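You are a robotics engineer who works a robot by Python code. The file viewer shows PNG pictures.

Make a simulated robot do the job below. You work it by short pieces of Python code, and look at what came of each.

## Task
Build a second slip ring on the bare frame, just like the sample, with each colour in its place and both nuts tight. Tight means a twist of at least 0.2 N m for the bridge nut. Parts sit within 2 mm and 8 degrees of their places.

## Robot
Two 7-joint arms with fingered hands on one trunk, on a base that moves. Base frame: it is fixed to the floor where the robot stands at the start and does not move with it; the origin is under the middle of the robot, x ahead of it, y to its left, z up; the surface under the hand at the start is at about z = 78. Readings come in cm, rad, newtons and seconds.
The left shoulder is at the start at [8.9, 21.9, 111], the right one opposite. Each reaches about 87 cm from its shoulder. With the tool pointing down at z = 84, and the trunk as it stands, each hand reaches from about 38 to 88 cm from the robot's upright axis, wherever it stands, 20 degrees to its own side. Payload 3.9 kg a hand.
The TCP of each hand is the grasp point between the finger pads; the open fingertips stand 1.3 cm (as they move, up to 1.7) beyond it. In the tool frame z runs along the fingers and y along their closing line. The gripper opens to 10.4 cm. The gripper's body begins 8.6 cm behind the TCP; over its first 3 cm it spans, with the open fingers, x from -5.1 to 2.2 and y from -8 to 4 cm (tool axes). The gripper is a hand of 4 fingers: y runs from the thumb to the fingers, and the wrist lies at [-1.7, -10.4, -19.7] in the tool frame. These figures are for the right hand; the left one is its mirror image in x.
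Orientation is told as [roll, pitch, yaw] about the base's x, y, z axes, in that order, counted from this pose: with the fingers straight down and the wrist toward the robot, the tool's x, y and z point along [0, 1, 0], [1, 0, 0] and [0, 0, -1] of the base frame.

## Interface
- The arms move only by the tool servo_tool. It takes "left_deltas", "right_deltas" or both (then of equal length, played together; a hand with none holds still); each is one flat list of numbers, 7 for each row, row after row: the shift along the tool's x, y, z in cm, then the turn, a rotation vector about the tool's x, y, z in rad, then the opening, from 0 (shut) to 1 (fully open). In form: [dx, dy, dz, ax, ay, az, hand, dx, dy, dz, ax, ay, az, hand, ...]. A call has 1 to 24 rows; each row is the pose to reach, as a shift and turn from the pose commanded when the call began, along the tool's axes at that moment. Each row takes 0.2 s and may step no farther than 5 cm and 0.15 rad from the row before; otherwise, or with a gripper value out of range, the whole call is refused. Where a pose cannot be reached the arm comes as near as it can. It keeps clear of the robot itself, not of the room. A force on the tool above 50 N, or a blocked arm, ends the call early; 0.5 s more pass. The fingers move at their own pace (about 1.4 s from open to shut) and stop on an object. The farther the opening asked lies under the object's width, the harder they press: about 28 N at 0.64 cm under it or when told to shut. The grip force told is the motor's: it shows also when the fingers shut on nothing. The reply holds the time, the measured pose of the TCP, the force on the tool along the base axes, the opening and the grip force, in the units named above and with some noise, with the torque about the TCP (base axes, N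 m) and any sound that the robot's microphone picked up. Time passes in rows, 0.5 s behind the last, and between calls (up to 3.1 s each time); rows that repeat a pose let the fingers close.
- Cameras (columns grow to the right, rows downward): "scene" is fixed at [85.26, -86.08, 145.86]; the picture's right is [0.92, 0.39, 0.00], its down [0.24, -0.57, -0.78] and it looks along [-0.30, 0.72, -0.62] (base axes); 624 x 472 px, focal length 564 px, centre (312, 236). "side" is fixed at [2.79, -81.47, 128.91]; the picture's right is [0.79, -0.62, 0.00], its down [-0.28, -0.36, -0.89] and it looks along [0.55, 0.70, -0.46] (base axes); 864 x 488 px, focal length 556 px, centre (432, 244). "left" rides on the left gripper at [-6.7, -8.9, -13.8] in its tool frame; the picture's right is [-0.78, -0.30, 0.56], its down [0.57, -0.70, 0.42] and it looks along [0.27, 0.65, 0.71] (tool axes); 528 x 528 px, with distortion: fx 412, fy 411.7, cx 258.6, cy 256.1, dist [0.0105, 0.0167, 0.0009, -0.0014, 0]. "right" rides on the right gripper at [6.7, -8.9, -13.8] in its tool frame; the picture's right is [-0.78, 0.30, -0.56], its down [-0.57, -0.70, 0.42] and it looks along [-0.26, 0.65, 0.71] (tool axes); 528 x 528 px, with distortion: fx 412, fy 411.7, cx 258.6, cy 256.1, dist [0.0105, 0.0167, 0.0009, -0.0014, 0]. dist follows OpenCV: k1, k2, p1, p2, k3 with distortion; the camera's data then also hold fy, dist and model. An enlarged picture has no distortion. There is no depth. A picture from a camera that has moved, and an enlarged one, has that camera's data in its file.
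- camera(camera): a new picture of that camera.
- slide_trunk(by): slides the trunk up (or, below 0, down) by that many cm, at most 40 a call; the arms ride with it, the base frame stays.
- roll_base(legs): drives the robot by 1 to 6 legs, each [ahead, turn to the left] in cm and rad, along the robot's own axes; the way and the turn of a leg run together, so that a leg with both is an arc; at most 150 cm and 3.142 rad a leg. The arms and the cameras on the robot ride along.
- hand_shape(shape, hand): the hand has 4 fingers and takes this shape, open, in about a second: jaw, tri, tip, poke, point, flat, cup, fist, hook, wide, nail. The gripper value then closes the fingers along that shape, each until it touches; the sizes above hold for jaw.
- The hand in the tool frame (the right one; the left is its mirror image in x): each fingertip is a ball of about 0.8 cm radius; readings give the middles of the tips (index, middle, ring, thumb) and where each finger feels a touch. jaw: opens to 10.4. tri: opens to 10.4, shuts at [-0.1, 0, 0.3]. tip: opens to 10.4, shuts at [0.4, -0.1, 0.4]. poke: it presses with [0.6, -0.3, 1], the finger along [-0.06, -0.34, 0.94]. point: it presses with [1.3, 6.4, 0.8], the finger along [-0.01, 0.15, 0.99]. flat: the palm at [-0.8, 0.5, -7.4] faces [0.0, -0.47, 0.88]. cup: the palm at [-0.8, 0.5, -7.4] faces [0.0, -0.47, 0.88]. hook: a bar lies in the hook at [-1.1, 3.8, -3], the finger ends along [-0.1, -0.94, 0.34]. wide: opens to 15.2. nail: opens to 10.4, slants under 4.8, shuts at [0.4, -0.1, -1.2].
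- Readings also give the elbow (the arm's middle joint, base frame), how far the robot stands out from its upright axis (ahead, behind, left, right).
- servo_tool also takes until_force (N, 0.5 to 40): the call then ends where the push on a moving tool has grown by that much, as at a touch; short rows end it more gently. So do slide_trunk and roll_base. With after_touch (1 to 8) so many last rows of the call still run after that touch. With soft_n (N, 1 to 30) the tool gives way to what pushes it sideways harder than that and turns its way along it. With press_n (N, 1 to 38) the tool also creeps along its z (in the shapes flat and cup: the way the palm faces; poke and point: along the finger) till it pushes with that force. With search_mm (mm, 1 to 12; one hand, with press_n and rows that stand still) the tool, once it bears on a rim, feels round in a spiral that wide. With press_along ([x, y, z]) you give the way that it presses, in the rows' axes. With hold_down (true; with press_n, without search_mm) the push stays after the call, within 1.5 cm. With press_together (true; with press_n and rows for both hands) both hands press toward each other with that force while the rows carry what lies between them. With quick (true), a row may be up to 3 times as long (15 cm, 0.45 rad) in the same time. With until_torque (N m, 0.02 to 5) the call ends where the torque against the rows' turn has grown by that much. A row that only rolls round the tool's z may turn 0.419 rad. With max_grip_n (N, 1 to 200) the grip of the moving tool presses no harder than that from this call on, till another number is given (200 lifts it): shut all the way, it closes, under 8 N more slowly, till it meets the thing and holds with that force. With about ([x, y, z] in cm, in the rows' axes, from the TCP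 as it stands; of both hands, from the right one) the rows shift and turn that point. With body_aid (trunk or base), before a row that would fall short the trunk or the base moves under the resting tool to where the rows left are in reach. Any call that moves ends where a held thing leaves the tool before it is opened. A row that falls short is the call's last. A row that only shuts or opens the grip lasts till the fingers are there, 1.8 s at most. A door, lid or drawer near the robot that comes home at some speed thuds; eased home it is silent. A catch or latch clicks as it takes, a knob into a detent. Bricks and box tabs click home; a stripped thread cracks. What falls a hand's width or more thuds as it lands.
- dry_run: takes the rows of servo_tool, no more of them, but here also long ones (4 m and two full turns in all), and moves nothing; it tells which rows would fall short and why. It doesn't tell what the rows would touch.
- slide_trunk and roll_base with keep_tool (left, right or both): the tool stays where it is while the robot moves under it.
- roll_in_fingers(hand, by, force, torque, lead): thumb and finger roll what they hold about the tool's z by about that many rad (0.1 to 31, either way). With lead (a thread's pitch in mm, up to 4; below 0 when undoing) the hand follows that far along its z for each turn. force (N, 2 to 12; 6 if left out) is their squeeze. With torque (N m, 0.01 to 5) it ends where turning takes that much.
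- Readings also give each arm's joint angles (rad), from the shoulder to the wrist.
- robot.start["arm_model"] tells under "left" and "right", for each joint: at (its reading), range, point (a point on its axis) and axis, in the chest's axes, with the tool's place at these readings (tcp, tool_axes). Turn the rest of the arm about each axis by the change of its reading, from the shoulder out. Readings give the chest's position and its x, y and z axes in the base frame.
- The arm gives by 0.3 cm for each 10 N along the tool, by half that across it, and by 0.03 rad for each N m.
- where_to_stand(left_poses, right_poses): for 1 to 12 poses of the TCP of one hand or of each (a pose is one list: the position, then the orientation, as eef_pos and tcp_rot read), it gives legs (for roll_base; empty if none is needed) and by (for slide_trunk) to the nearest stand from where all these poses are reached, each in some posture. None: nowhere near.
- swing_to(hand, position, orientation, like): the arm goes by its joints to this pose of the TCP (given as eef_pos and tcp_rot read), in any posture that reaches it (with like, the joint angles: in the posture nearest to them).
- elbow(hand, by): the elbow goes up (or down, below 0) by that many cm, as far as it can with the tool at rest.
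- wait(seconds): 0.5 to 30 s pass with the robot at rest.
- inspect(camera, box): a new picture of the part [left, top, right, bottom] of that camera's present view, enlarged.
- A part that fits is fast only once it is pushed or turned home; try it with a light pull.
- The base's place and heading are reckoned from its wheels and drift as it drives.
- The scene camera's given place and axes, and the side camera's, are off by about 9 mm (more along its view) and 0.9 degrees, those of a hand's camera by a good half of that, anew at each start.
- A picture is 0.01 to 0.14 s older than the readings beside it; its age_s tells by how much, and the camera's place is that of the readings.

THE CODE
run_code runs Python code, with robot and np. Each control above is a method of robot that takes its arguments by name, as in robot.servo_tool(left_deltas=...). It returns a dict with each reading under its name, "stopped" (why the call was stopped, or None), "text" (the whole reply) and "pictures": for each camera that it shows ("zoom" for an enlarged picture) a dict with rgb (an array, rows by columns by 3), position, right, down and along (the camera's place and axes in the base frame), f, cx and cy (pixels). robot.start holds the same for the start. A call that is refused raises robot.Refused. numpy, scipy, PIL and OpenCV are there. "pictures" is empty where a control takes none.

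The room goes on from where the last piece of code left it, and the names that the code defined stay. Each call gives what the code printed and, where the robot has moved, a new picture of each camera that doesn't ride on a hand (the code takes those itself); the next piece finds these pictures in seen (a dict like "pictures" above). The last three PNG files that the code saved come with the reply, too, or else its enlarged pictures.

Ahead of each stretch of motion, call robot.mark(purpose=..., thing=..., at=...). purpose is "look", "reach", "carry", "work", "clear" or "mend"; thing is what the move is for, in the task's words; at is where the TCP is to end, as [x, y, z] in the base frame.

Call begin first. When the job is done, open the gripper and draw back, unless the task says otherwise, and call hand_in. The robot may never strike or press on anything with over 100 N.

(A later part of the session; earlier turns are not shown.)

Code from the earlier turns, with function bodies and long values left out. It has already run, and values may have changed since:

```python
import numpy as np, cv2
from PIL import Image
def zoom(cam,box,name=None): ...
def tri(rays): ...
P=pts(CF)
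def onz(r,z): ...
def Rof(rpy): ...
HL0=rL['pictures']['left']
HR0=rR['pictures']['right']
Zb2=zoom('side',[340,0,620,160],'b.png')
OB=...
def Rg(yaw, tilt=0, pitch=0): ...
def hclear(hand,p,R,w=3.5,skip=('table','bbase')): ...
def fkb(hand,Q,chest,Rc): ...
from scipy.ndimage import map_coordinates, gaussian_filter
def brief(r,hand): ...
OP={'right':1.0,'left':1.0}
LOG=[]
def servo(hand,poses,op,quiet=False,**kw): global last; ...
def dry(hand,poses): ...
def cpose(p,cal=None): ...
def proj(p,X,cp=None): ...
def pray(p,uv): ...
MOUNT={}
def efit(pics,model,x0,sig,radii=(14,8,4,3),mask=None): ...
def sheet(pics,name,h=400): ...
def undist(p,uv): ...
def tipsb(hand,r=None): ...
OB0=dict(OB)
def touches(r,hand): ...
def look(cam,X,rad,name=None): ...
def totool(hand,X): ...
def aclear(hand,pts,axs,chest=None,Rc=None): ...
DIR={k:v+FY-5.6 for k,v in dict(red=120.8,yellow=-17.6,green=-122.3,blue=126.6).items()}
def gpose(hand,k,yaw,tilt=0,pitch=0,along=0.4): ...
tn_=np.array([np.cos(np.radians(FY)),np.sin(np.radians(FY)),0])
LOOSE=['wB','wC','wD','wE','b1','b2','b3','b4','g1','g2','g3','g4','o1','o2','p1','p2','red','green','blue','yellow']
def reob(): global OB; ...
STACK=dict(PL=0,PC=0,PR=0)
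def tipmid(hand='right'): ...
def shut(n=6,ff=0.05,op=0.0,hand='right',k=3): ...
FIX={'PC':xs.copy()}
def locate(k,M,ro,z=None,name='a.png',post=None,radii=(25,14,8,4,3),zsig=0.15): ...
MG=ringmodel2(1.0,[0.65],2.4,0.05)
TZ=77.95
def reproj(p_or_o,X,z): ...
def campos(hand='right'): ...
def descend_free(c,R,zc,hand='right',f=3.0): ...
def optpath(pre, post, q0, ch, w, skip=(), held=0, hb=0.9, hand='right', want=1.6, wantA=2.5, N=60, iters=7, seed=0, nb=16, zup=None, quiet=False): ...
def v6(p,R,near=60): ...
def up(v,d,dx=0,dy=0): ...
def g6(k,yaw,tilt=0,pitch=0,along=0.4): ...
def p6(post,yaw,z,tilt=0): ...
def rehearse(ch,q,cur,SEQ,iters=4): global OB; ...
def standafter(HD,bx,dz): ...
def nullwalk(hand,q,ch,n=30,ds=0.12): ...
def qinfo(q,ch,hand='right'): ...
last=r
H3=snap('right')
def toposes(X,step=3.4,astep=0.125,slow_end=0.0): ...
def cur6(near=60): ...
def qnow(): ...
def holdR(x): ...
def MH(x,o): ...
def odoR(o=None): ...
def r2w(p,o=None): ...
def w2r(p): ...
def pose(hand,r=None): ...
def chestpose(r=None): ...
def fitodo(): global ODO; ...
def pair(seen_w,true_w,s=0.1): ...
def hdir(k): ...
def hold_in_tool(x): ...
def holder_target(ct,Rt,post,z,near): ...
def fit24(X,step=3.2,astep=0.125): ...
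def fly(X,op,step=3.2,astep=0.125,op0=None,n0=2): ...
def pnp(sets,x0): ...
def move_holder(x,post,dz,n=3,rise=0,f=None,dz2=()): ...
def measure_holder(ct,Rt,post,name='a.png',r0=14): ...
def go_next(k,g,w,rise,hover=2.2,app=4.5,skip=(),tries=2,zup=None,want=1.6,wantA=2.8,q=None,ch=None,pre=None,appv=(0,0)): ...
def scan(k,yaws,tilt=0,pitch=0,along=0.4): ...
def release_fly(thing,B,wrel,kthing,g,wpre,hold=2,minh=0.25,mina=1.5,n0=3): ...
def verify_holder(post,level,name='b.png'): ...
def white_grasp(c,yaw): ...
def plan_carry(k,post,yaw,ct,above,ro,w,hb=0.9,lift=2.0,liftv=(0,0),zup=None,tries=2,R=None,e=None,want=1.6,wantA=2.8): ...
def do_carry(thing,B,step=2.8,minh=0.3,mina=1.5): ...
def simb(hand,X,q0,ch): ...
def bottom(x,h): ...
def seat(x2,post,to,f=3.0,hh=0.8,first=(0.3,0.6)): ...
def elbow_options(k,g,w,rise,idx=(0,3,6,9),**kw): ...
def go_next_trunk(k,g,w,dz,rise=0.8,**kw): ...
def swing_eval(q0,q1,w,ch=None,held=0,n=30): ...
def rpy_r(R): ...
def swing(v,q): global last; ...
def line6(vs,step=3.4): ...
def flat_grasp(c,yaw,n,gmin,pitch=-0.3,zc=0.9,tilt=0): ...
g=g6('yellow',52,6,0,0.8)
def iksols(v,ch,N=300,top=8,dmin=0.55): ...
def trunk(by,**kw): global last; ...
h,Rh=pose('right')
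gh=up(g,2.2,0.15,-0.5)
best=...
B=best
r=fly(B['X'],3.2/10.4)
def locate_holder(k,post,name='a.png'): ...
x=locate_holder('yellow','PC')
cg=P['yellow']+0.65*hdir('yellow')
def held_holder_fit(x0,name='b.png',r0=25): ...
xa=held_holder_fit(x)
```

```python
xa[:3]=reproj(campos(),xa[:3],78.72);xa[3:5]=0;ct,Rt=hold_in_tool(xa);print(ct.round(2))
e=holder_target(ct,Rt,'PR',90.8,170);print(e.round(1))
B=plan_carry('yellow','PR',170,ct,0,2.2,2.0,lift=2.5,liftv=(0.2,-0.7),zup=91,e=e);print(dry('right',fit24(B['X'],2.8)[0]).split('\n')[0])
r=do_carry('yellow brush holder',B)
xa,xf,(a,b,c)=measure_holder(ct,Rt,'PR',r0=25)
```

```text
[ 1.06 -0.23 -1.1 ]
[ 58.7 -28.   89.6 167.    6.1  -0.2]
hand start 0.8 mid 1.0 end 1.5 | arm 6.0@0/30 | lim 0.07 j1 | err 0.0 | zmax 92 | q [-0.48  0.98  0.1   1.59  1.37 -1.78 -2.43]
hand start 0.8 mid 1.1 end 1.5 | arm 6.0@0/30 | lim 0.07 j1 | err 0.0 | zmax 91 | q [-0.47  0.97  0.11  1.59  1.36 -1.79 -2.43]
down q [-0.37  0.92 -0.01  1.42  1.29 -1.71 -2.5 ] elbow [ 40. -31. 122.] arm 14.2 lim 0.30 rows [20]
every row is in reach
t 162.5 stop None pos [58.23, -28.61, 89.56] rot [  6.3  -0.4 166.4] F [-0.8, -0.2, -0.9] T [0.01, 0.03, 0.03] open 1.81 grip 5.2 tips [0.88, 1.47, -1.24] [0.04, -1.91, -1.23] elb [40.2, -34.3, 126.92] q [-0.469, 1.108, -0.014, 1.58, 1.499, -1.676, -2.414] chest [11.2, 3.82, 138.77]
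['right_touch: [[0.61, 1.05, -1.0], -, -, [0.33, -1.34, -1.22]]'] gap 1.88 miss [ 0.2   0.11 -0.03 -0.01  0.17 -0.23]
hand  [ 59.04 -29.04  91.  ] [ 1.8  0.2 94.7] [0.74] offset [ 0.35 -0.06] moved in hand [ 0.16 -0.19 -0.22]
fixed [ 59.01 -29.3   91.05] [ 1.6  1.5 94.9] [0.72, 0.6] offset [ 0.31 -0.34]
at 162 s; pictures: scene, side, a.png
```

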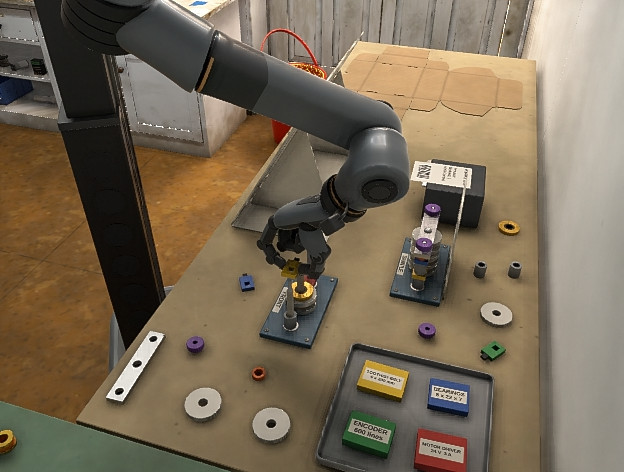

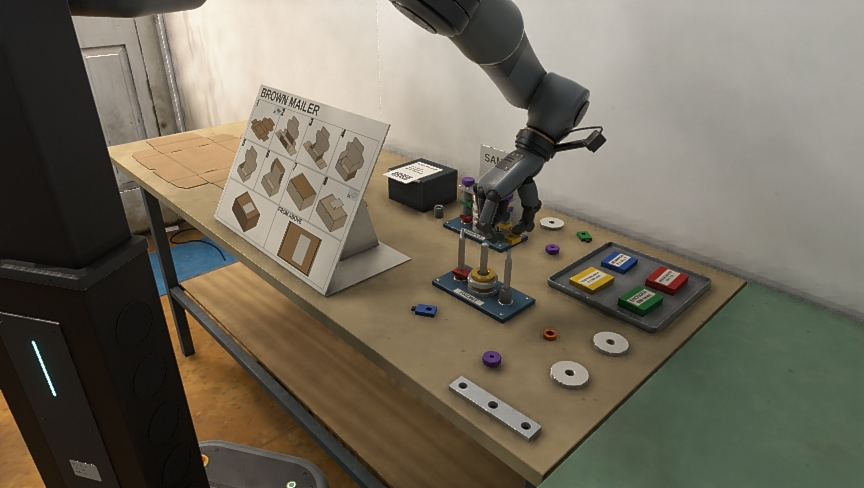

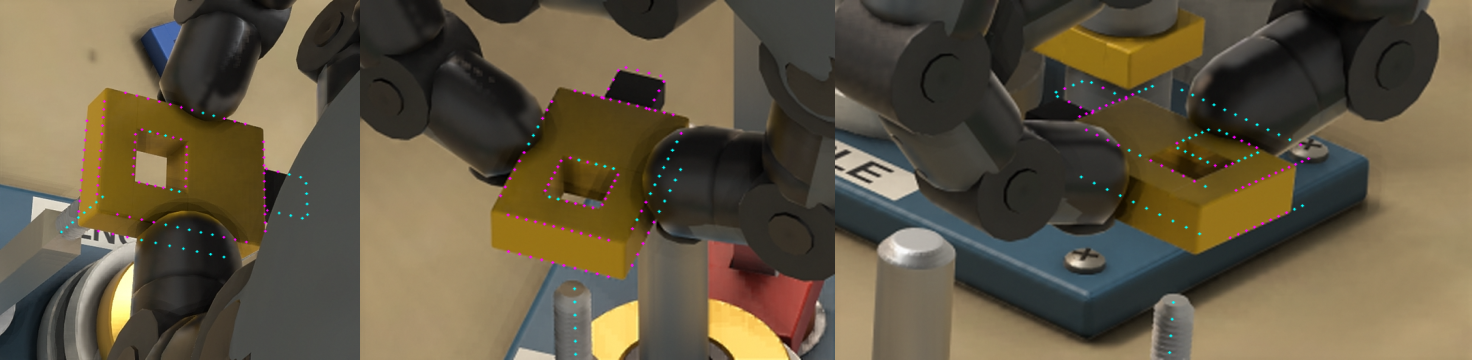

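```python
def score(pics,M,x):
    s=0
    for p in pics:
        cp=cpose(p);X,T=M(x,cp[0]);u=proj(p,X,cp);t=proj(p,X+0.01*T,cp)-u;t/=np.linalg.norm(t,axis=1)[:,None]+1e-12;n=np.c_[-t[:,1],t[:,0]]
        if 'g' not in p: p['g']=gaussian_filter(p['rgb'].astype(float),(1,1,0))
        f=lambda d:np.stack([map_coordinates(p['g'][...,c],[(u+n*d)[:,1]-.5,(u+n*d)[:,0]-.5],order=1,mode='nearest') for c in range(3)],-1)
        s+=np.minimum(np.linalg.norm(f(2)-f(-2),axis=1),25).mean()
    return s
def msfit(pics,M,x0,sig,spread,n=250,keep=4,radii=(8,5,3)):
    rg=np.random.default_rng(1);V=x0+rg.normal(size=(n,len(x0)))*spread;V[0]=x0;sc=np.array([score(pics,M,v) for v in V]);out=[]
    for i in np.argsort(-sc)[:keep]:
        x,q=efit(pics,M,V[i],sig,radii=radii);out.append((score(pics,M,x),x))
    x=max(out,key=lambda o:o[0])[1];x,q=efit(pics,M,x,sig,radii=(3,));return x,q,[round(o[0],1) for o in out]
def measure_holder(ct,Rt,post,name='a.png',r0=25):
    h,Rh=pose('right');c0=h+Rh@ct;Rw=Rh@Rt;n=Rw[:,2];x0=np.r_[c0,-n[1],n[0],np.arctan2(Rw[1,0],Rw[0,0])];cc=c0+Rw[:,0]*0.6-[0,0,0.6]
    a=look('right',cc,3.0);b=look('scene',cc,2.8);c=look('side',cc,2.6)
    xa,q=efit([a],MH,x0,[.3,.3,0.02,.15,.15,0.15],radii=(r0,14,8,4,3));print('hand ',xa[:3].round(2),np.degrees(xa[3:]).round(1),q,'offset',(xa[:2]-P[post][:2]).round(2),'moved in hand',(totool('right',xa[:3])-ct).round(2))
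    xf,q,s=msfit([b,c],MH,xa,[.3,.3,0.3,.03,.03,0.03],np.array([.15,.15,.2,.01,.01,.01]));print('fixed',xf[:3].round(2),np.degrees(xf[3:]).round(1),q,s,'offset',(xf[:2]-FIX[post]).round(2))
    for p in(a,b,c):
        u=proj(p,[np.r_[(P[post][:2] if p is a else FIX[post]),z] for z in np.linspace(86.5,P[post][2],8)]);p['ov']=(np.r_[p['ov'][0],u],np.r_[p['ov'][1],np.zeros(8,bool)])
    sheet([a,b,c],name,360);return xa,xf,(a,b,c)
xa,xf,(a,b,c)=measure_holder(ct,Rt,'PR')
```

```text
hand  [ 58.93 -28.95  90.79] [ 3.5  0.6 94.8] [0.57] offset [0.24 0.02] moved in hand [ 0.07 -0.06 -0.01]
fixed [ 58.86 -28.99  90.76] [ 2.   1.3 94.5] [0.76, 0.72] [np.float64(36.5), np.float64(36.5), np.float64(36.5), np.float64(36.6)] offset [ 0.16 -0.02]
at 162 s; pictures: a.png
```

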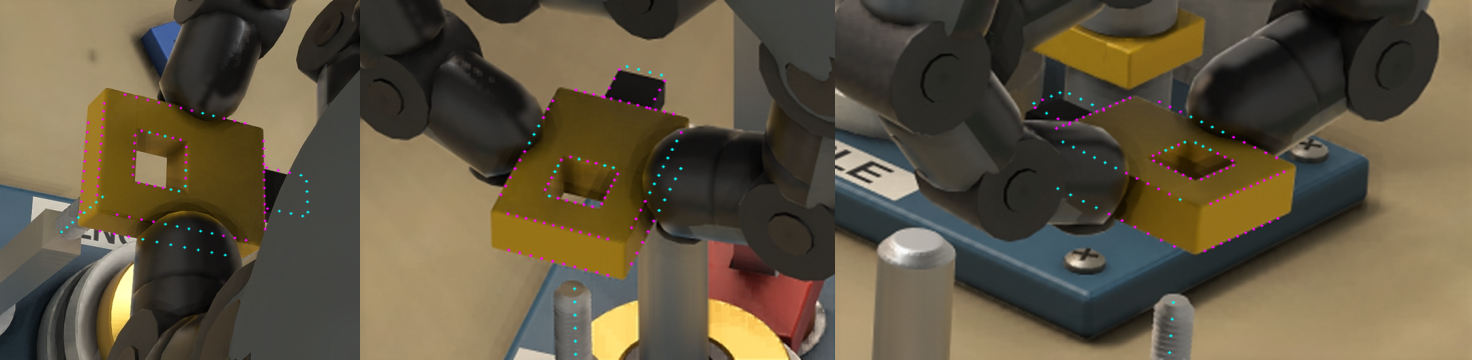

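```python
h,Rh=pose('right');print([(d,hclear('right',h-[0.16,0,d],Rh,2.0)) for d in (4,4.6,5.2)])
r=move_holder(xf,'PR',-1.0,n=3,f=2.5,dz2=(0.35,0.7,1.1,1.5,1.9,2.3,2.7,3.1,3.5,3.9))
xa,xf,(a,b,c)=measure_holder(ct,Rt,'PR')
```

```text
[(4, (np.float64(0.2647190675347466), 'PC')), (4.6, (np.float64(-0.3352809324652477), 'PC')), (5.2, (np.float64(-0.9352809324652562), 'PC'))]
t 165.4 stop stopped in row 12 (right hand): the force on the tool changed by as much as was asked; the commanded pose now lies on the row's line, as far along as the tool got pos [57.96, -28.59, 85.56] rot [  7.8   0.9 168.2] F [1.0, -0.7, -0.6] T [0.03, 0.0, 0.0] open 1.79 grip 4.9 tips [0.88, 1.47, -1.24] [0.04, -1.91, -1.23] elb [40.43, -33.04, 124.76] q [-0.394, 1.054, -0.126, 1.503, 1.401, -1.614, -2.438] chest [11.2, 3.83, 138.85]
['right_touch: [[0.61, 0.85, -1.08], -, -, [0.28, -1.32, -1.29]]'] down 4.0
hand  [ 58.64 -28.91  86.82] [-4.   1.3 95. ] [0.61] offset [-0.04  0.06] moved in hand [ 0.1  -0.04 -0.  ]
fixed [ 58.64 -28.96  86.91] [-3.9 -1.  95.2] [0.68, 0.71] [np.float64(36.7), np.float64(36.9), np.float64(31.9), np.float64(33.3)] offset [-0.06  0.01]
at 165 s; pictures: scene, side, a.png
```

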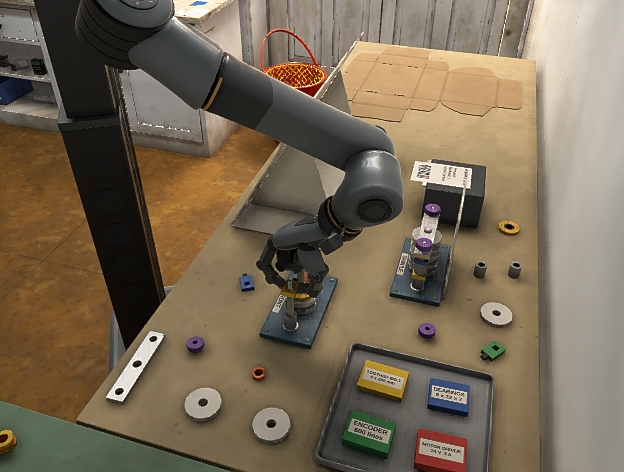

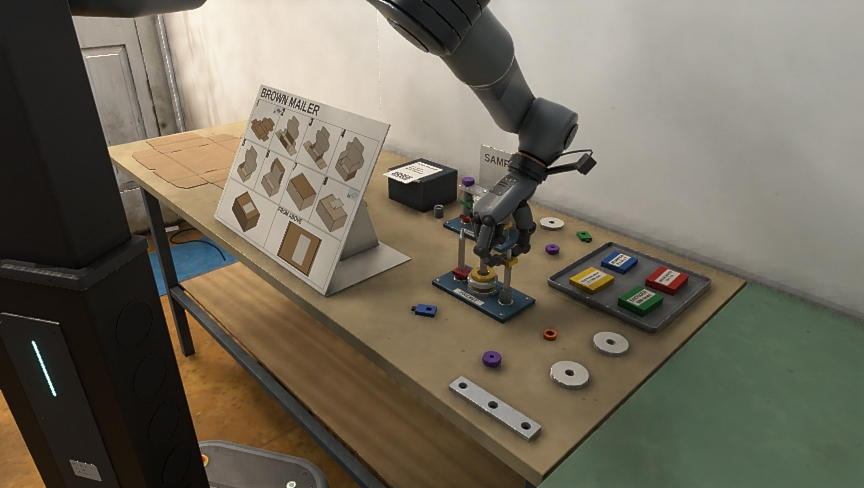

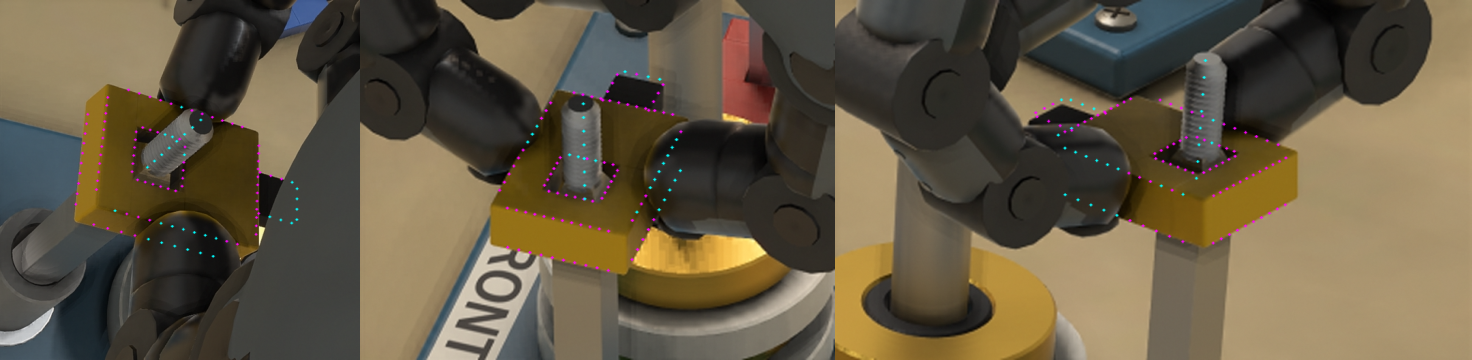

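```python
h,Rh=pose('right');robot.mark(purpose='clear',thing='yellow brush holder',at=[float(v) for v in w2r(h+[0,0,4])])
r=servo('right',[(h,Rh)]*2,3.2/10.4);print(touches(r,'right'))
verify_holder('PR',3.2-0.08,'a.png');STACK['PR']=3.2;TF=reob()
for k in('g2','g3'):
    for t,pp in ((0,0),(-12,0),(-22,0),(-12,10),(10,0)): print(t,pp,end=' ');scan(k,list(range(95,141,10))+list(range(-75,-39,10)),t,pp)
```

```text
t 167.0 stop None pos [57.87, -28.48, 85.69] rot [  7.7   1.1 168.2] F [0.1, -0.2, -0.2] T [0.01, -0.01, 0.0] open 3.16 grip 0.1 tips [0.83, 2.25, -1.29] [0.08, -2.49, -1.25] elb [40.35, -33.34, 125.1] q [-0.398, 1.054, -0.126, 1.508, 1.401, -1.613, -2.435] chest [11.19, 3.85, 138.86]
[]
seat [ 0.06 -0.03  0.01] [ 1.8 -0.3  1.8] [0.56, 0.79]
0 0 g2 95:-1.1sign 105:0.1sign 115:1.4sign 125:0.1wall 135:-1.1wall -75:-1.2sign -65:-1.9sign -55:-2.9sign -45:-3.6sign
-12 0 g2 95:-0.8sign 105:-0.1sign 115:0.7sign 125:0.1sign 135:-0.5sign -75:0.9sign -65:0.3sign -55:-0.3sign -45:-1.2sign
-22 0 g2 95:-2.4sign 105:-1.1sign 115:-0.4sign 125:-0.7sign 135:-0.9sign -75:-0.4wall -65:1.7wall -55:1.4sign -45:0.7sign
-12 10 g2 95:-0.6sign 105:-1.1sign 115:-1.3sign 125:-0.1sign 135:-0.6sign -75:0.8wall -65:1.0sign -55:0.6sign -45:0.0sign
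10 0 g2 95:-0.7sign 105:0.1wall 115:-1.4wall 125:-2.7wall 135:-3.6wall -75:-2.1sign -65:-2.9sign -55:-2.4sign -45:-2.0sign
0 0 g3 95:-0.8wall 105:-2.6wall 115:-4.2wall 125:-5.7wall 135:-7.0wall -75:-1.7wall -65:0.2wall -55:0.9wall -45:0.2wall
-12 0 g3 95:-0.5sign 105:1.1wall 115:-0.5wall 125:-2.3wall 135:-3.9wall -75:-4.3wall -65:-2.3wall -55:-0.2wall -45:-0.3wall
-22 0 g3 95:-1.8sign 105:-0.3sign 115:2.2wall 125:0.5wall 135:-1.4wall -75:-6.2wall -65:-4.1wall -55:-1.9wall -45:-0.7wall
-12 10 g3 95:-0.7sign 105:0.6sign 115:0.9wall 125:-0.4wall 135:-1.6wall -75:-5.0wall -65:-3.4wall -55:-1.6wall -45:-0.5wall
10 0 g3 95:-4.0wall 105:-5.7wall 115:-7.2wall 125:-8.5wall 135:-8.7wall -75:0.5g2 -65:0.9g2 -55:0.4sign -45:-1.0sign
at 167 s; pictures: scene, side, a.png
```

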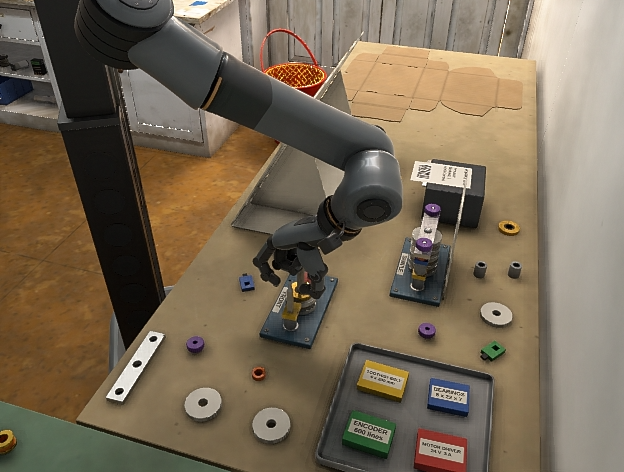

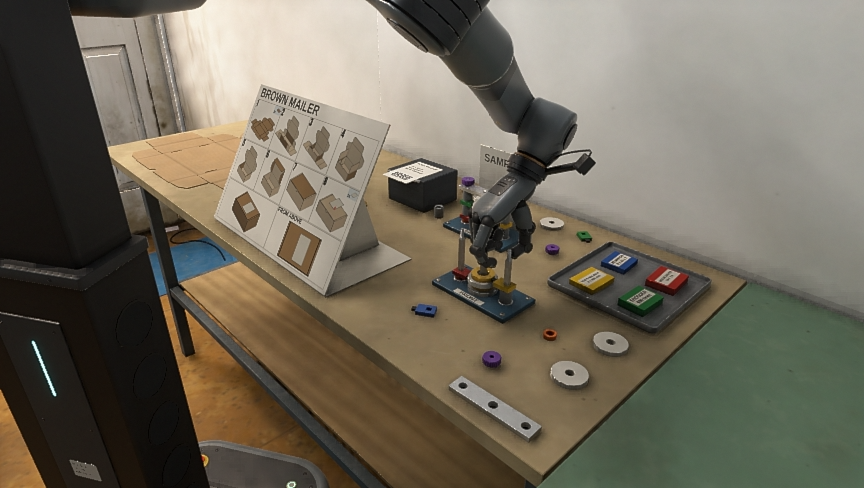

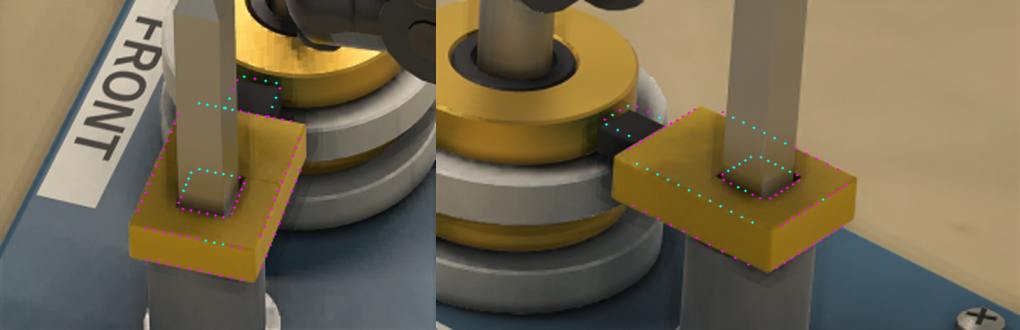

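```python
def enh(im,k=14):
    g=im.astype(float).mean(2);d=gaussian_filter(g,1.2)-gaussian_filter(g,10);return np.clip(128+k*d,0,255).astype(np.uint8)
Image.fromarray(np.hstack([enh(HR0['rgb']),enh(HL0['rgb']),enh(H3['rgb'])])).save('a.png')
Sn=dict(seen['side'],cam='side');Image.fromarray(enh(robot.start['pictures']['side']['rgb'])).resize((1296,732)).save('b.png')
Zw=zoom('scene',[480,0,624,472],'c.png');Zw['cam']='scene'
```

```text
at 167 s; pictures: a.png, b.png, c.png
```

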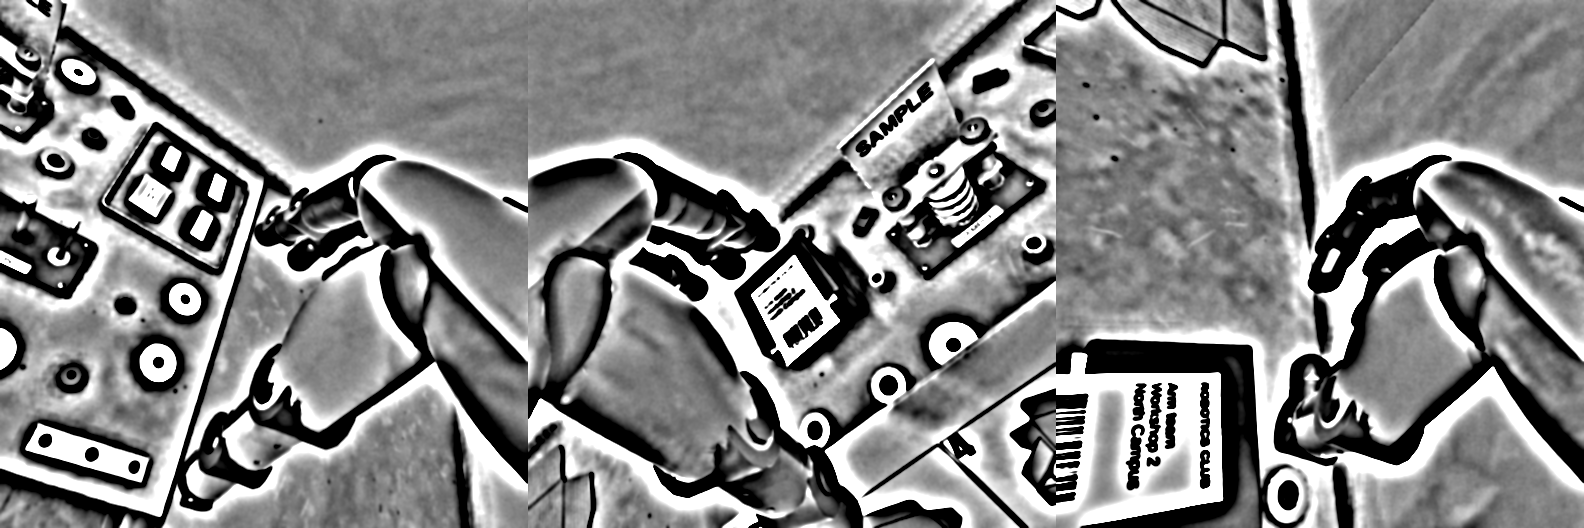

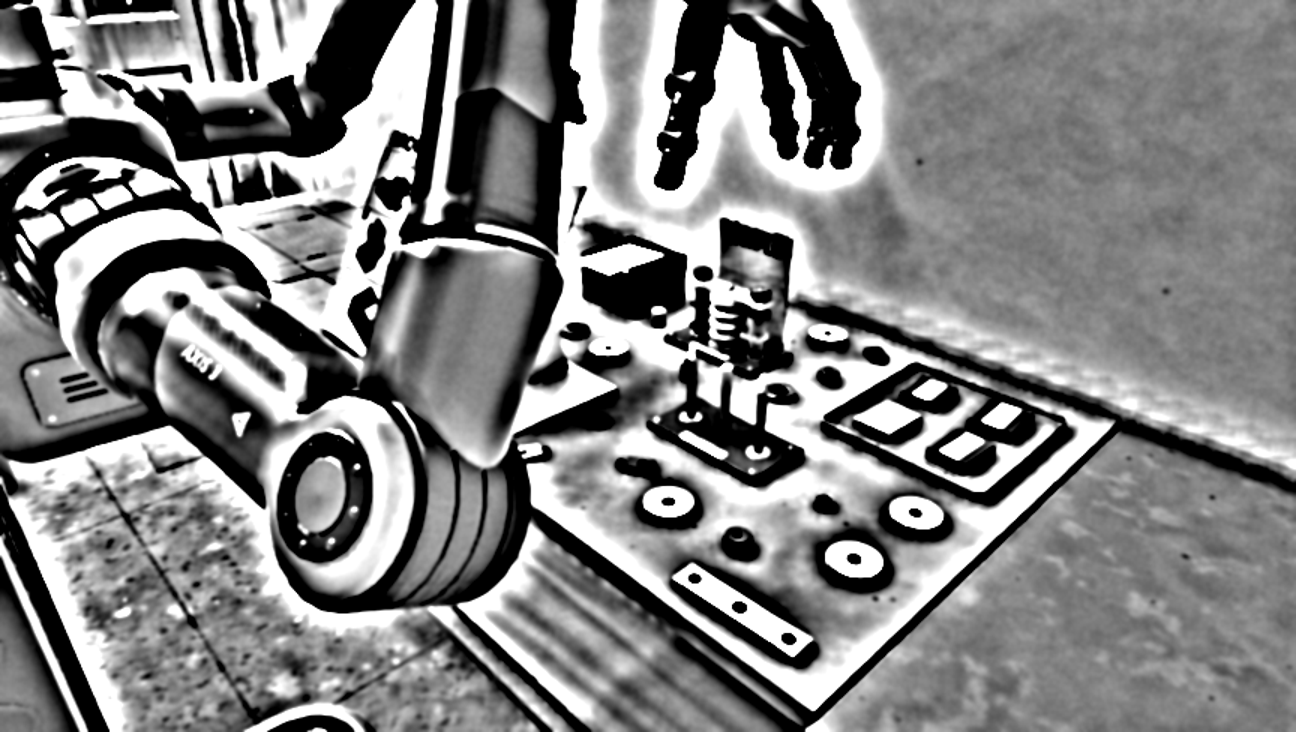

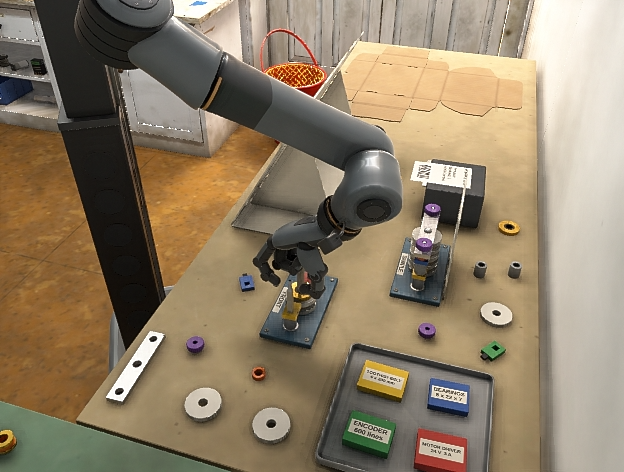

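```python
r0=pray(HR0,undist(HR0,(320.5,121)))
for uv in [(612.9,107.6),(758.3,194.3)]:
    r1=pray(Sn,uv);X=tri([r0,r1]);print(X.round(1),'miss',np.linalg.norm(np.cross(X-r0[0],r0[1]/np.linalg.norm(r0[1]))).round(2),'depth',(X@tn_).round(1))
c,hh,R=OB['wall'];print('model wall depth',(c@tn_-hh[0]).round(1),'table back edge',[(onz(pray(Zw,u),77.95)@tn_).round(1) for u in [(538,300),(540,440),(537,150)]])
```

```text
[ 63.  -40.9 112.7] miss 0.77 depth 58.4
[ 96.  -47.8  95.3] miss 0.74 depth 90.4
model wall depth 93.7 table back edge [np.float64(92.8), np.float64(92.8), np.float64(93.0)]
at 167 s; pictures: none, as the robot has not moved
```

```python
Zb2['cam']='side';hh_,RR_=r2w([75.79,16.51,98.7]),odoR()@Rof([0.011,-0.015,1.192]);Rm=RR_@MOUNT['right'][1]
pz=dict(cam='right',position=hh_+RR_@MOUNT['right'][0],right=Rm[:,0],down=Rm[:,1],along=Rm[:,2],f=412,cx=258.6,cy=256.1)
E=enh(H3['rgb'],25);Image.fromarray(E[0:160,250:450]).resize((800,640),Image.BICUBIC).save('a.png')
def az(r): return r[0][:2],r[1][:2]/np.linalg.norm(r[1][:2])
for us in [(124,255),(129,360)]:
    for uh in [(379,2),(305,95)]:
        o1,d1=az(pray(Zb2,us));o2,d2=az(pray(pz,undist(pz,uh)));t=np.linalg.solve(np.c_[d1,-d2],o2-o1);X=o1+d1*t[0];print(X.round(1),(X@tn_[:2]).round(1))
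```

```text
[91.2 58.4] 96.9
[95.7 65.5] 102.1
[90.8 57.5] 96.3
[95.2 64.5] 101.4
at 167 s; pictures: a.png
```

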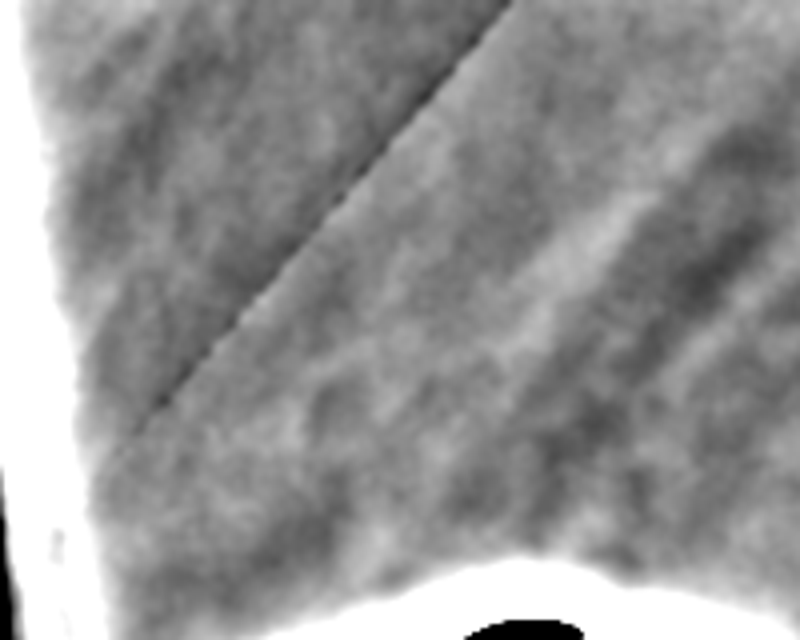

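```python
for uh in [(377.5,0.75),(287.5,103.75),(335,50.5)]:
    o1,d1=az(pray(Zb2,(127,310)));o2,d2=az(pray(pz,undist(pz,uh)));t=np.linalg.solve(np.c_[d1,-d2],o2-o1);X=o1+d1*t[0];print(X.round(1),(X@tn_[:2]).round(1))
c,hh,R=OB0['wall'];OB0['wall']=(c+[1.0,0,0],hh,R);TF=reob()
for k in('g2','g3'):
    for t,pp in ((0,0),(4,0),(-6,0),(-12,0),(-18,0)): print(t,pp,end=' ');scan(k,list(range(100,131,5)),t,pp)
scan('wE',range(30,111,10));scan('b4',list(range(-75,-34,10))+list(range(70,111,10)))
```

```text
[89.5 55.4] 94.8
[88.2 53.4] 93.3
[89.4 55.2] 94.7
0 0 g2 100:-0.3sign 105:0.1sign 110:0.7sign 115:1.4sign 120:1.2sign 125:0.8sign 130:0.4sign
4 0 g2 100:-0.4sign 105:0.2sign 110:0.9sign 115:1.3g3 120:0.7wall 125:-0.0wall 130:-0.6wall
-6 0 g2 100:-0.6sign 105:-0.1sign 110:0.6sign 115:1.2sign 120:0.9sign 125:0.4sign 130:0.1sign
-12 0 g2 100:-0.8sign 105:-0.1sign 110:0.5sign 115:0.7sign 120:0.5sign 125:0.1sign 130:-0.2sign
-18 0 g2 100:-0.7sign 105:-0.2sign 110:0.2sign 115:0.0sign 120:-0.1sign 125:-0.3sign 130:-0.5sign
0 0 g3 100:-0.7wall 105:-1.6wall 110:-2.4wall 115:-3.2wall 120:-4.0wall 125:-4.7wall 130:-5.4wall
4 0 g3 100:-2.0wall 105:-2.9wall 110:-3.7wall 115:-4.4wall 120:-5.2wall 125:-5.8wall 130:-6.4wall
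-6 0 g3 100:1.2wall 105:0.4wall 110:-0.5wall 115:-1.4wall 120:-2.2wall 125:-3.0wall 130:-3.7wall
-12 0 g3 100:0.4sign 105:1.3sign 110:1.4wall 115:0.5wall 120:-0.4wall 125:-1.3wall 130:-2.1wall
-18 0 g3 100:-0.8sign 105:0.3sign 110:1.5sign 115:2.3wall 120:1.4wall 125:0.4wall 130:-0.5wall
wE 30:-0.3sign 40:0.9sign 50:2.0sign 60:2.1gree 70:1.2gree 80:0.6gree 90:0.2gree 100:0.4gree 110:-0.0wall
b4 -75:0.4wall -65:1.2box -55:1.4box -45:1.2box -35:0.7box 70:1.0wall 80:1.2wall 90:1.6wall 100:0.4wall 110:-1.3wall
at 167 s; pictures: none, as the robot has not moved
```

```python
def plan_trunkdown(k,g,w,dz,rise,hover=2.6,skip=(),q=None,tries=2,zup=None):
    c6=cur6(g[3]);gh=up(g,hover+dz);best=None
    for sd in range(tries):
        r1=optpath([c6,up(c6,rise)],[gh],qnow() if q is None else q,chestpose(),w,skip=(k,)+tuple(skip),iters=5,N=50,seed=sd,zup=zup or gh[2]-1,want=2.0)
        if best is None or r1['cost']<best['cost']: best=r1
    c,Rc=chestpose();qe=best['Q'][-1];o=[]
    for d in np.linspace(0,dz,6):
        _,_,pts,axs=fkb('right',qe,c-[0,0,d],Rc);o.append((round(float(aclear('right',pts,axs,c-[0,0,d],Rc)[0]),1),round(float(hclear('right',gh[:3]-[0,0,d],Rg(*gh[3:]),w,('table',k))[0]),1)))
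    ch=(c-[0,0,dz],Rc);Qe,_,_,er,_=simb('right',np.linspace(up(g,hover),g,3)[None],qe,ch);print('descent',o,'\nat grasp',qinfo(Qe[0,-1],ch),er.max().round(2));return best
g=g6('g2',116,0,-1.0);g[2]-=0.15
for dz in (16,20): B=plan_trunkdown('g2',g,3.1,dz,4,tries=1)
```

```text
hand start 0.2 mid 2.0 end 2.3 | arm 2.4@25/26 | lim 0.24 j6 | err 0.0 | zmax 97 | q [ 0.54  0.88 -0.13  0.79  1.51 -1.59 -1.75]
descent [(2.4, 2.3), (2.4, 2.3), (2.4, 1.6), (2.4, 1.6), (2.4, 1.6), (2.4, 1.6)] 
at grasp q [ 0.61  0.83 -0.17  0.61  1.49 -1.56 -1.85] elbow [ 57. -13. 109.] arm 2.4 lim 0.45 0.0
hand start 0.2 mid 2.2 end 2.3 | arm 2.3@25/26 | lim 0.27 j6 | err 0.0 | zmax 101 | q [ 0.48  0.94 -0.1   0.95  1.56 -1.64 -1.64]
descent [(2.3, 2.3), (2.3, 2.3), (2.3, 2.1), (2.3, 1.6), (2.3, 1.6), (2.3, 1.6)] 
at grasp q [ 0.51  0.91 -0.12  0.85  1.54 -1.61 -1.7 ] elbow [ 56. -16. 105.] arm 2.3 lim 0.40 0.0
at 167 s; pictures: none, as the robot has not moved
```

```python
B=plan_trunkdown('g2',g,3.1,18,4);print(dry('right',fit24(B['X'])[0]).split('\n')[0])
assert B['hc'][B['nA']:].min()>1.2 and B['ac'].min()>1.8
robot.mark(purpose='reach',thing='grey spacer',at=[float(v) for v in w2r(g[:3])])
r=fly(B['X'],OP['right']);print(qinfo(qnow(),chestpose()))
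c,Rc=chestpose();_,_,pts,axs=fkb('right',qnow(),c-[0,0,18],Rc);ac=aclear('right',pts,axs,c-[0,0,18],Rc)[0];h,Rh=pose('right');hc=min(hclear('right',h-[0,0,d],Rh,3.1,('table','g2'))[0] for d in range(19));print(ac,hc)
a=look('right',P['g2'],8);b=look('scene',h+[0,0,8],14);sheet([p for p in(a,b) if p],'a.png',400)
```

```text
hand start 0.2 mid 2.2 end 2.3 | arm 2.3@25/26 | lim 0.24 j6 | err 0.0 | zmax 99 | q [ 0.5   0.91 -0.1   0.88  1.53 -1.62 -1.69]
hand start 0.2 mid 2.4 end 2.3 | arm 2.3@25/26 | lim 0.21 j6 | err 0.0 | zmax 99 | q [ 0.5   0.91 -0.11  0.88  1.53 -1.62 -1.69]
descent [(2.3, 2.3), (2.3, 2.3), (2.3, 1.8), (2.3, 1.6), (2.3, 1.6), (2.3, 1.6)] 
at grasp q [ 0.55  0.87 -0.14  0.76  1.51 -1.59 -1.77] elbow [ 56. -15. 107.] arm 2.4 lim 0.42 0.0
every row is in reach
t 170.5 stop None pos [83.23, -4.38, 98.89] rot [ -0.2  -0.6 115.5] F [-0.1, -0.7, -0.1] T [0.0, -0.01, -0.02] open 3.14 grip 0.1 tips [0.83, 2.25, -1.29] [0.08, -2.49, -1.25] elb [54.91, -17.73, 124.56] q [0.483, 0.902, -0.08, 0.909, 1.511, -1.621, -1.677] chest [11.19, 3.86, 138.86]
[] gap 3.2 miss [-0.2   0.03 -0.11  0.09 -0.17  0.43]
q [ 0.48  0.9  -0.08  0.91  1.51 -1.62 -1.68] elbow [ 55. -17. 125.] arm 2.6 lim 0.39
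2.5817311183941882 1.371093890789765
at 170 s; pictures: scene, side, a.png
```

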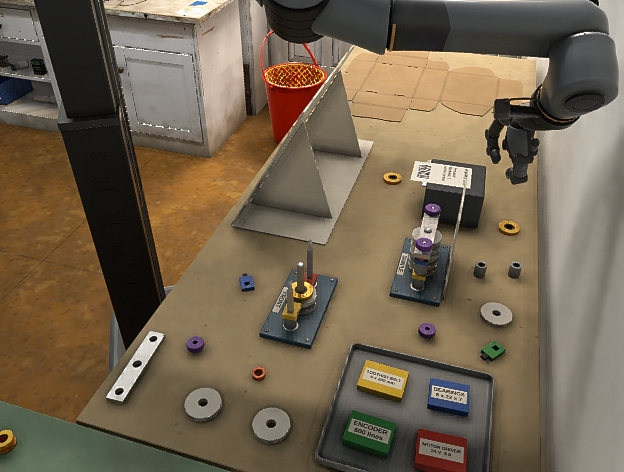

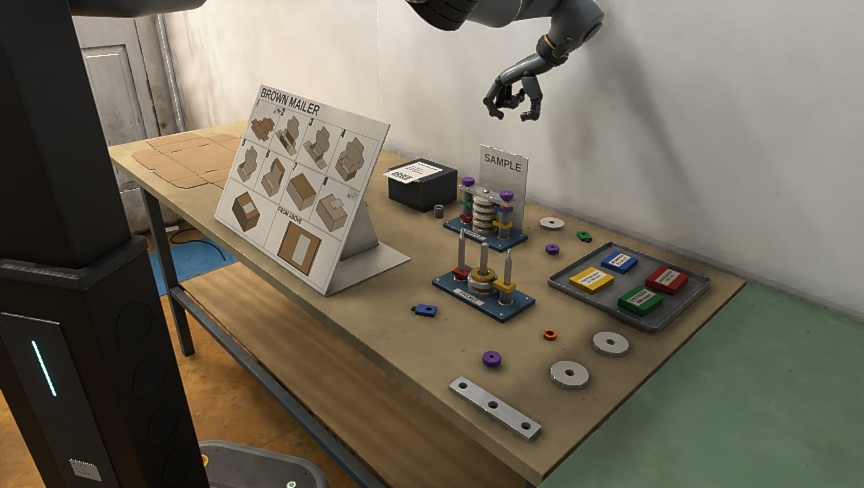

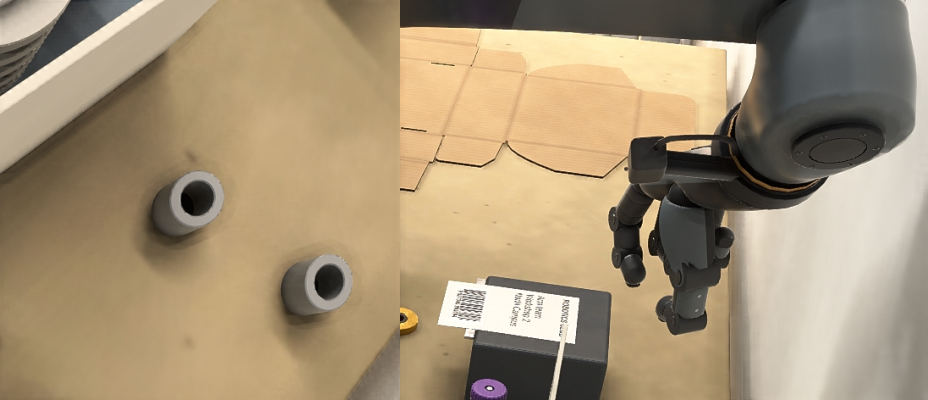

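```python
import inspect
print(g, cur6(g[3]))
robot.mark(purpose='reach',thing='grey spacer',at=[float(v) for v in w2r(g[:3])])
r=trunk(-18)
print(cur6(g[3]), qinfo(qnow(),chestpose()))
x=locate('g2',MG,1.4,z=80.38,zsig=0.03)
print(tipsb('right').round(2))
```

```text
[ 83.80745895  -3.45134645  78.4027854  116.           0.
  -1.        ] [ 83.60954627  -3.42237412  98.89       116.09127061  -0.17187874
  -0.57296037]
t 173.3 stop None pos [83.38, -4.55, 80.99] rot [ -0.3  -0.6 115.5] F [0.3, -0.6, 0.8] T [-0.02, -0.02, 0.02] open 3.14 grip 0.1 tips [0.83, 2.25, -1.29] [0.08, -2.49, -1.25] elb [54.91, -17.8, 107.21] q [0.485, 0.913, -0.099, 0.906, 1.529, -1.613, -1.681] chest [11.18, 3.79, 120.79]
[ 83.76127327  -3.59083456  80.99       116.0901247   -0.28646457
  -0.57296496] q [ 0.48  0.91 -0.1   0.91  1.53 -1.61 -1.68] elbow [ 55. -17. 107.] arm 2.6 lim 0.39
g2 [ 8.3628e+01 -3.7760e+00  8.0405e+01  0.0000e+00  0.0000e+00  2.0000e-03
 -4.5000e-02] [0.8] was [83.48 -3.8  80.46]
[[82.03 -1.95 82.3 ]
 [84.89 -3.33 85.61]
 [86.78 -2.94 86.34]
 [84.78 -5.88 82.21]]
at 173 s; pictures: scene, side, a.png
```

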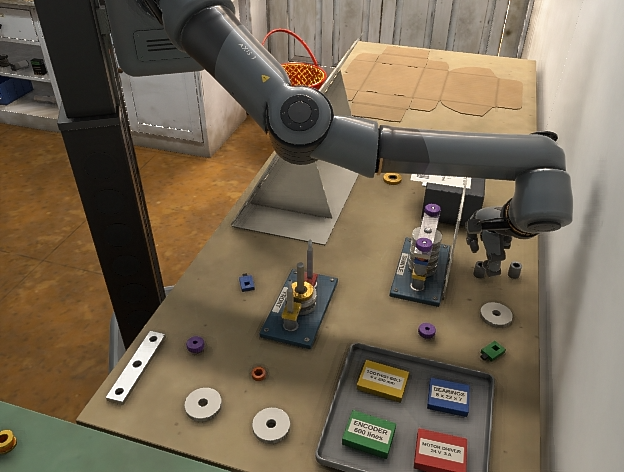

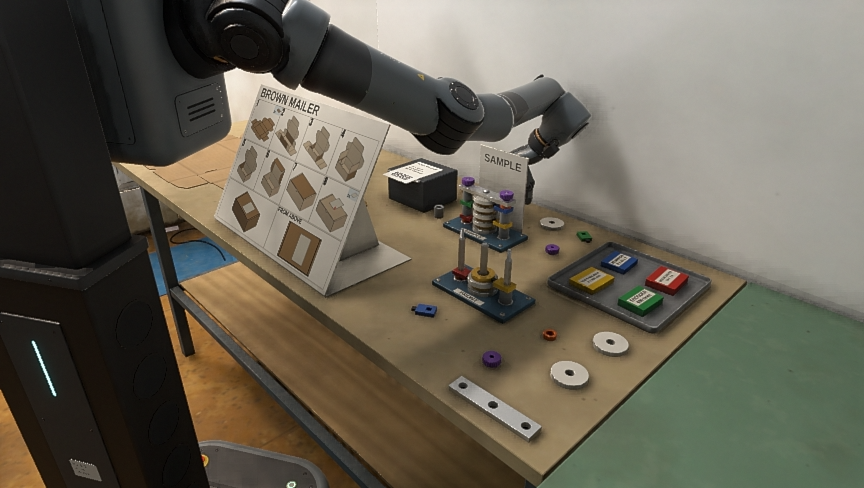

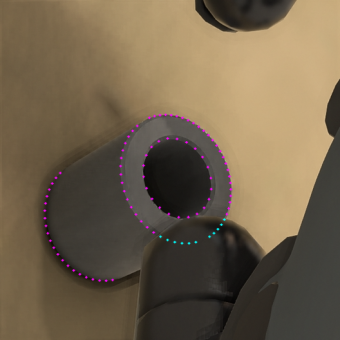

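```python
c=x[:3].copy()
r=descend_free(c,Rg(116,0,-1.3),1.55)
if not r['stopped']:
    r=shut(5,ff=0)
    print(tipsb('right').round(2), tipmid())
    a=look('right',c,2.6);sheet([a],'a.png',340)
```

```text
t 175.0 stop None pos [83.52, -4.49, 78.26] rot [ 1.000e-01 -1.500e+00  1.154e+02] F [0.0, 0.1, 0.6] T [0.0, 0.01, -0.02] open 3.14 grip 0.0 tips [0.83, 2.25, -1.29] [0.08, -2.49, -1.25] elb [55.82, -15.26, 107.42] q [0.569, 0.862, -0.134, 0.721, 1.503, -1.592, -1.785] chest [11.23, 3.8, 120.79]
[] ball heights [1.66 1.49] off [-0.07 -0.09]
t 176.9 stop None pos [83.53, -4.49, 78.26] rot [ 1.000e-01 -1.500e+00  1.155e+02] F [-0.9, 0.3, -0.1] T [0.0, 0.02, 0.03] open 1.33 grip 4.6 tips [0.83, 1.18, -1.12] [0.02, -1.77, -1.31] elb [55.78, -15.04, 107.09] q [0.571, 0.862, -0.134, 0.719, 1.503, -1.592, -1.785] chest [11.22, 3.8, 120.79]
['right_touch: [[0.47, 0.67, -1.01], -, -, [0.3, -1.17, -1.29]]'] gap 1.47
[[82.66 -2.86 79.41]
 [85.06 -3.45 83.56]
 [86.97 -2.91 84.34]
 [84.69 -5.16 79.52]] (array([ 0.425, -0.295, -1.215]), np.float64(1.4650774867856113))
at 177 s; pictures: scene, side, a.png
```

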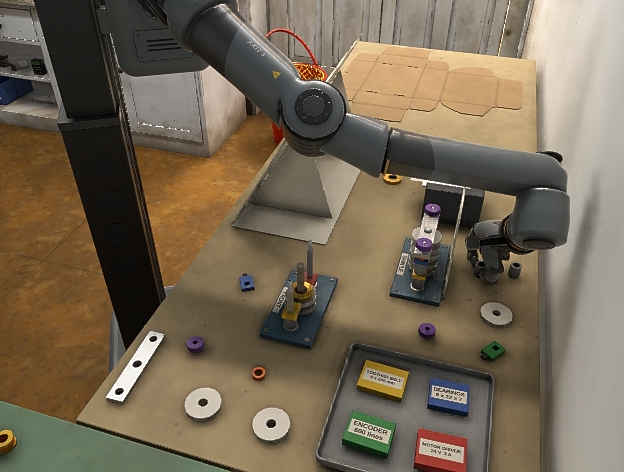

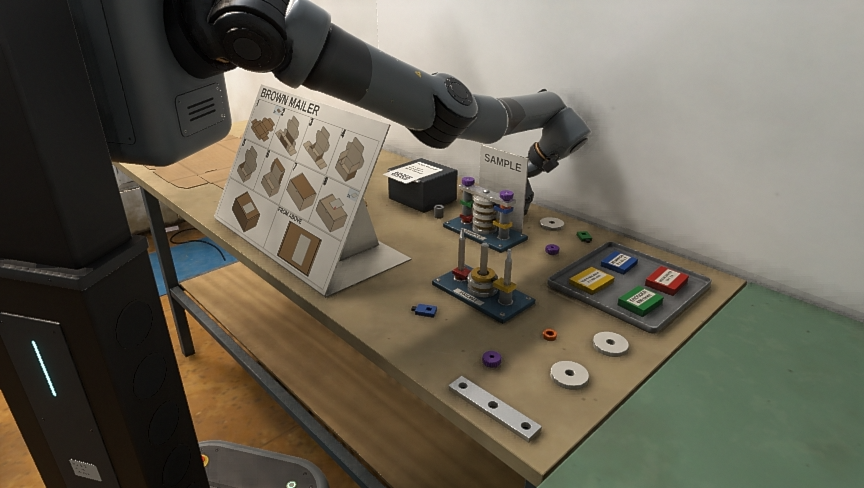

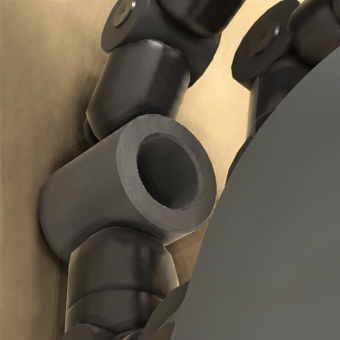

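```python
print(LOOSE, STACK)
mid,gap=tipmid(); ct=np.r_[mid[:2],-2.05*-1] if False else None
print(mid, totool('right',np.r_[c[:2],TZ+2.4]), totool('right',np.r_[c[:2],TZ]))
```

```text
['wB', 'wC', 'wE', 'b1', 'b4', 'g2', 'g3', 'g4', 'o2', 'p1', 'p2', 'green', 'blue'] {'PL': 1.6, 'PC': 3.2, 'PR': 3.2}
[ 0.425 -0.295 -1.215] [ 0.36679735 -0.04043551 -2.09112465] [ 0.3619991  -0.10522764  0.30799581]
at 177 s; pictures: none, as the robot has not moved
```

```python
ct=np.r_[0.42,-0.25,-2.08]
res={}
for yaw in (140,125):
  for lift,lv in ((3,(0,0)),(3,(0.3,-0.6))):
    print(yaw,lift,lv)
    res[(yaw,lift,lv)]=plan_carry('g2','PL',yaw,ct,3.2,1.0,1.8,hb=1.6,lift=lift,liftv=lv,zup=95,tries=2)
    print('cost',res[(yaw,lift,lv)]['cost'])
```

```text
140 3 (0, 0)
hand start 1.4 mid 1.6 end 0.5 | arm 2.1@2/23 | lim 0.18 j6 | err 0.0 | zmax 98 | q [-0.79  1.03  0.67  2.08  1.9  -1.78 -1.76]
hand start 1.4 mid 1.6 end 0.5 | arm 2.1@2/23 | lim 0.18 j6 | err 0.0 | zmax 98 | q [-0.78  1.02  0.67  2.08  1.9  -1.78 -1.76]
down q [-0.74  1.02  0.51  2.01  1.81 -1.7  -1.83] elbow [ 35. -37. 111.] arm 13.5 lim 0.31 rows [20]
cost 87.11730333859252
140 3 (0.3, -0.6)
hand start 1.4 mid 1.5 end 0.5 | arm 1.9@2/23 | lim 0.18 j6 | err 0.0 | zmax 98 | q [-0.79  1.03  0.67  2.08  1.9  -1.77 -1.76]
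hand start 1.4 mid 1.4 end 0.5 | arm 1.9@2/23 | lim 0.18 j6 | err 0.0 | zmax 98 | q [-0.79  1.03  0.67  2.08  1.9  -1.78 -1.76]
down q [-0.75  1.02  0.51  2.01  1.81 -1.69 -1.83] elbow [ 35. -37. 111.] arm 13.5 lim 0.31 rows [20]
cost 90.39203101808852
125 3 (0, 0)
hand start 1.4 mid 1.6 end 0.5 | arm 2.1@2/23 | lim 0.19 j6 | err 0.0 | zmax 99 | q [-0.75  0.85  0.73  2.11  1.82 -1.78 -1.57]
hand start 1.4 mid 1.5 end 0.5 | arm 2.1@2/23 | lim 0.19 j6 | err 0.0 | zmax 98 | q [-0.75  0.85  0.73  2.11  1.82 -1.78 -1.57]
down q [-0.72  0.83  0.6   2.04  1.72 -1.71 -1.65] elbow [ 31. -35. 107.] arm 12.4 lim 0.30 rows [20]
cost 86.19852887775016
125 3 (0.3, -0.6)
hand start 1.4 mid 1.5 end 0.5 | arm 1.9@2/23 | lim 0.19 j6 | err 0.0 | zmax 98 | q [-0.75  0.85  0.73  2.11  1.82 -1.78 -1.57]
hand start 1.4 mid 1.5 end 0.5 | arm 1.9@2/23 | lim 0.19 j6 | err 0.0 | zmax 98 | q [-0.74  0.85  0.73  2.11  1.82 -1.79 -1.56]
down q [-0.72  0.83  0.6   2.04  1.72 -1.71 -1.65] elbow [ 31. -35. 107.] arm 12.4 lim 0.30 rows [20]
cost 89.98369732247417
at 177 s; pictures: none, as the robot has not moved
```

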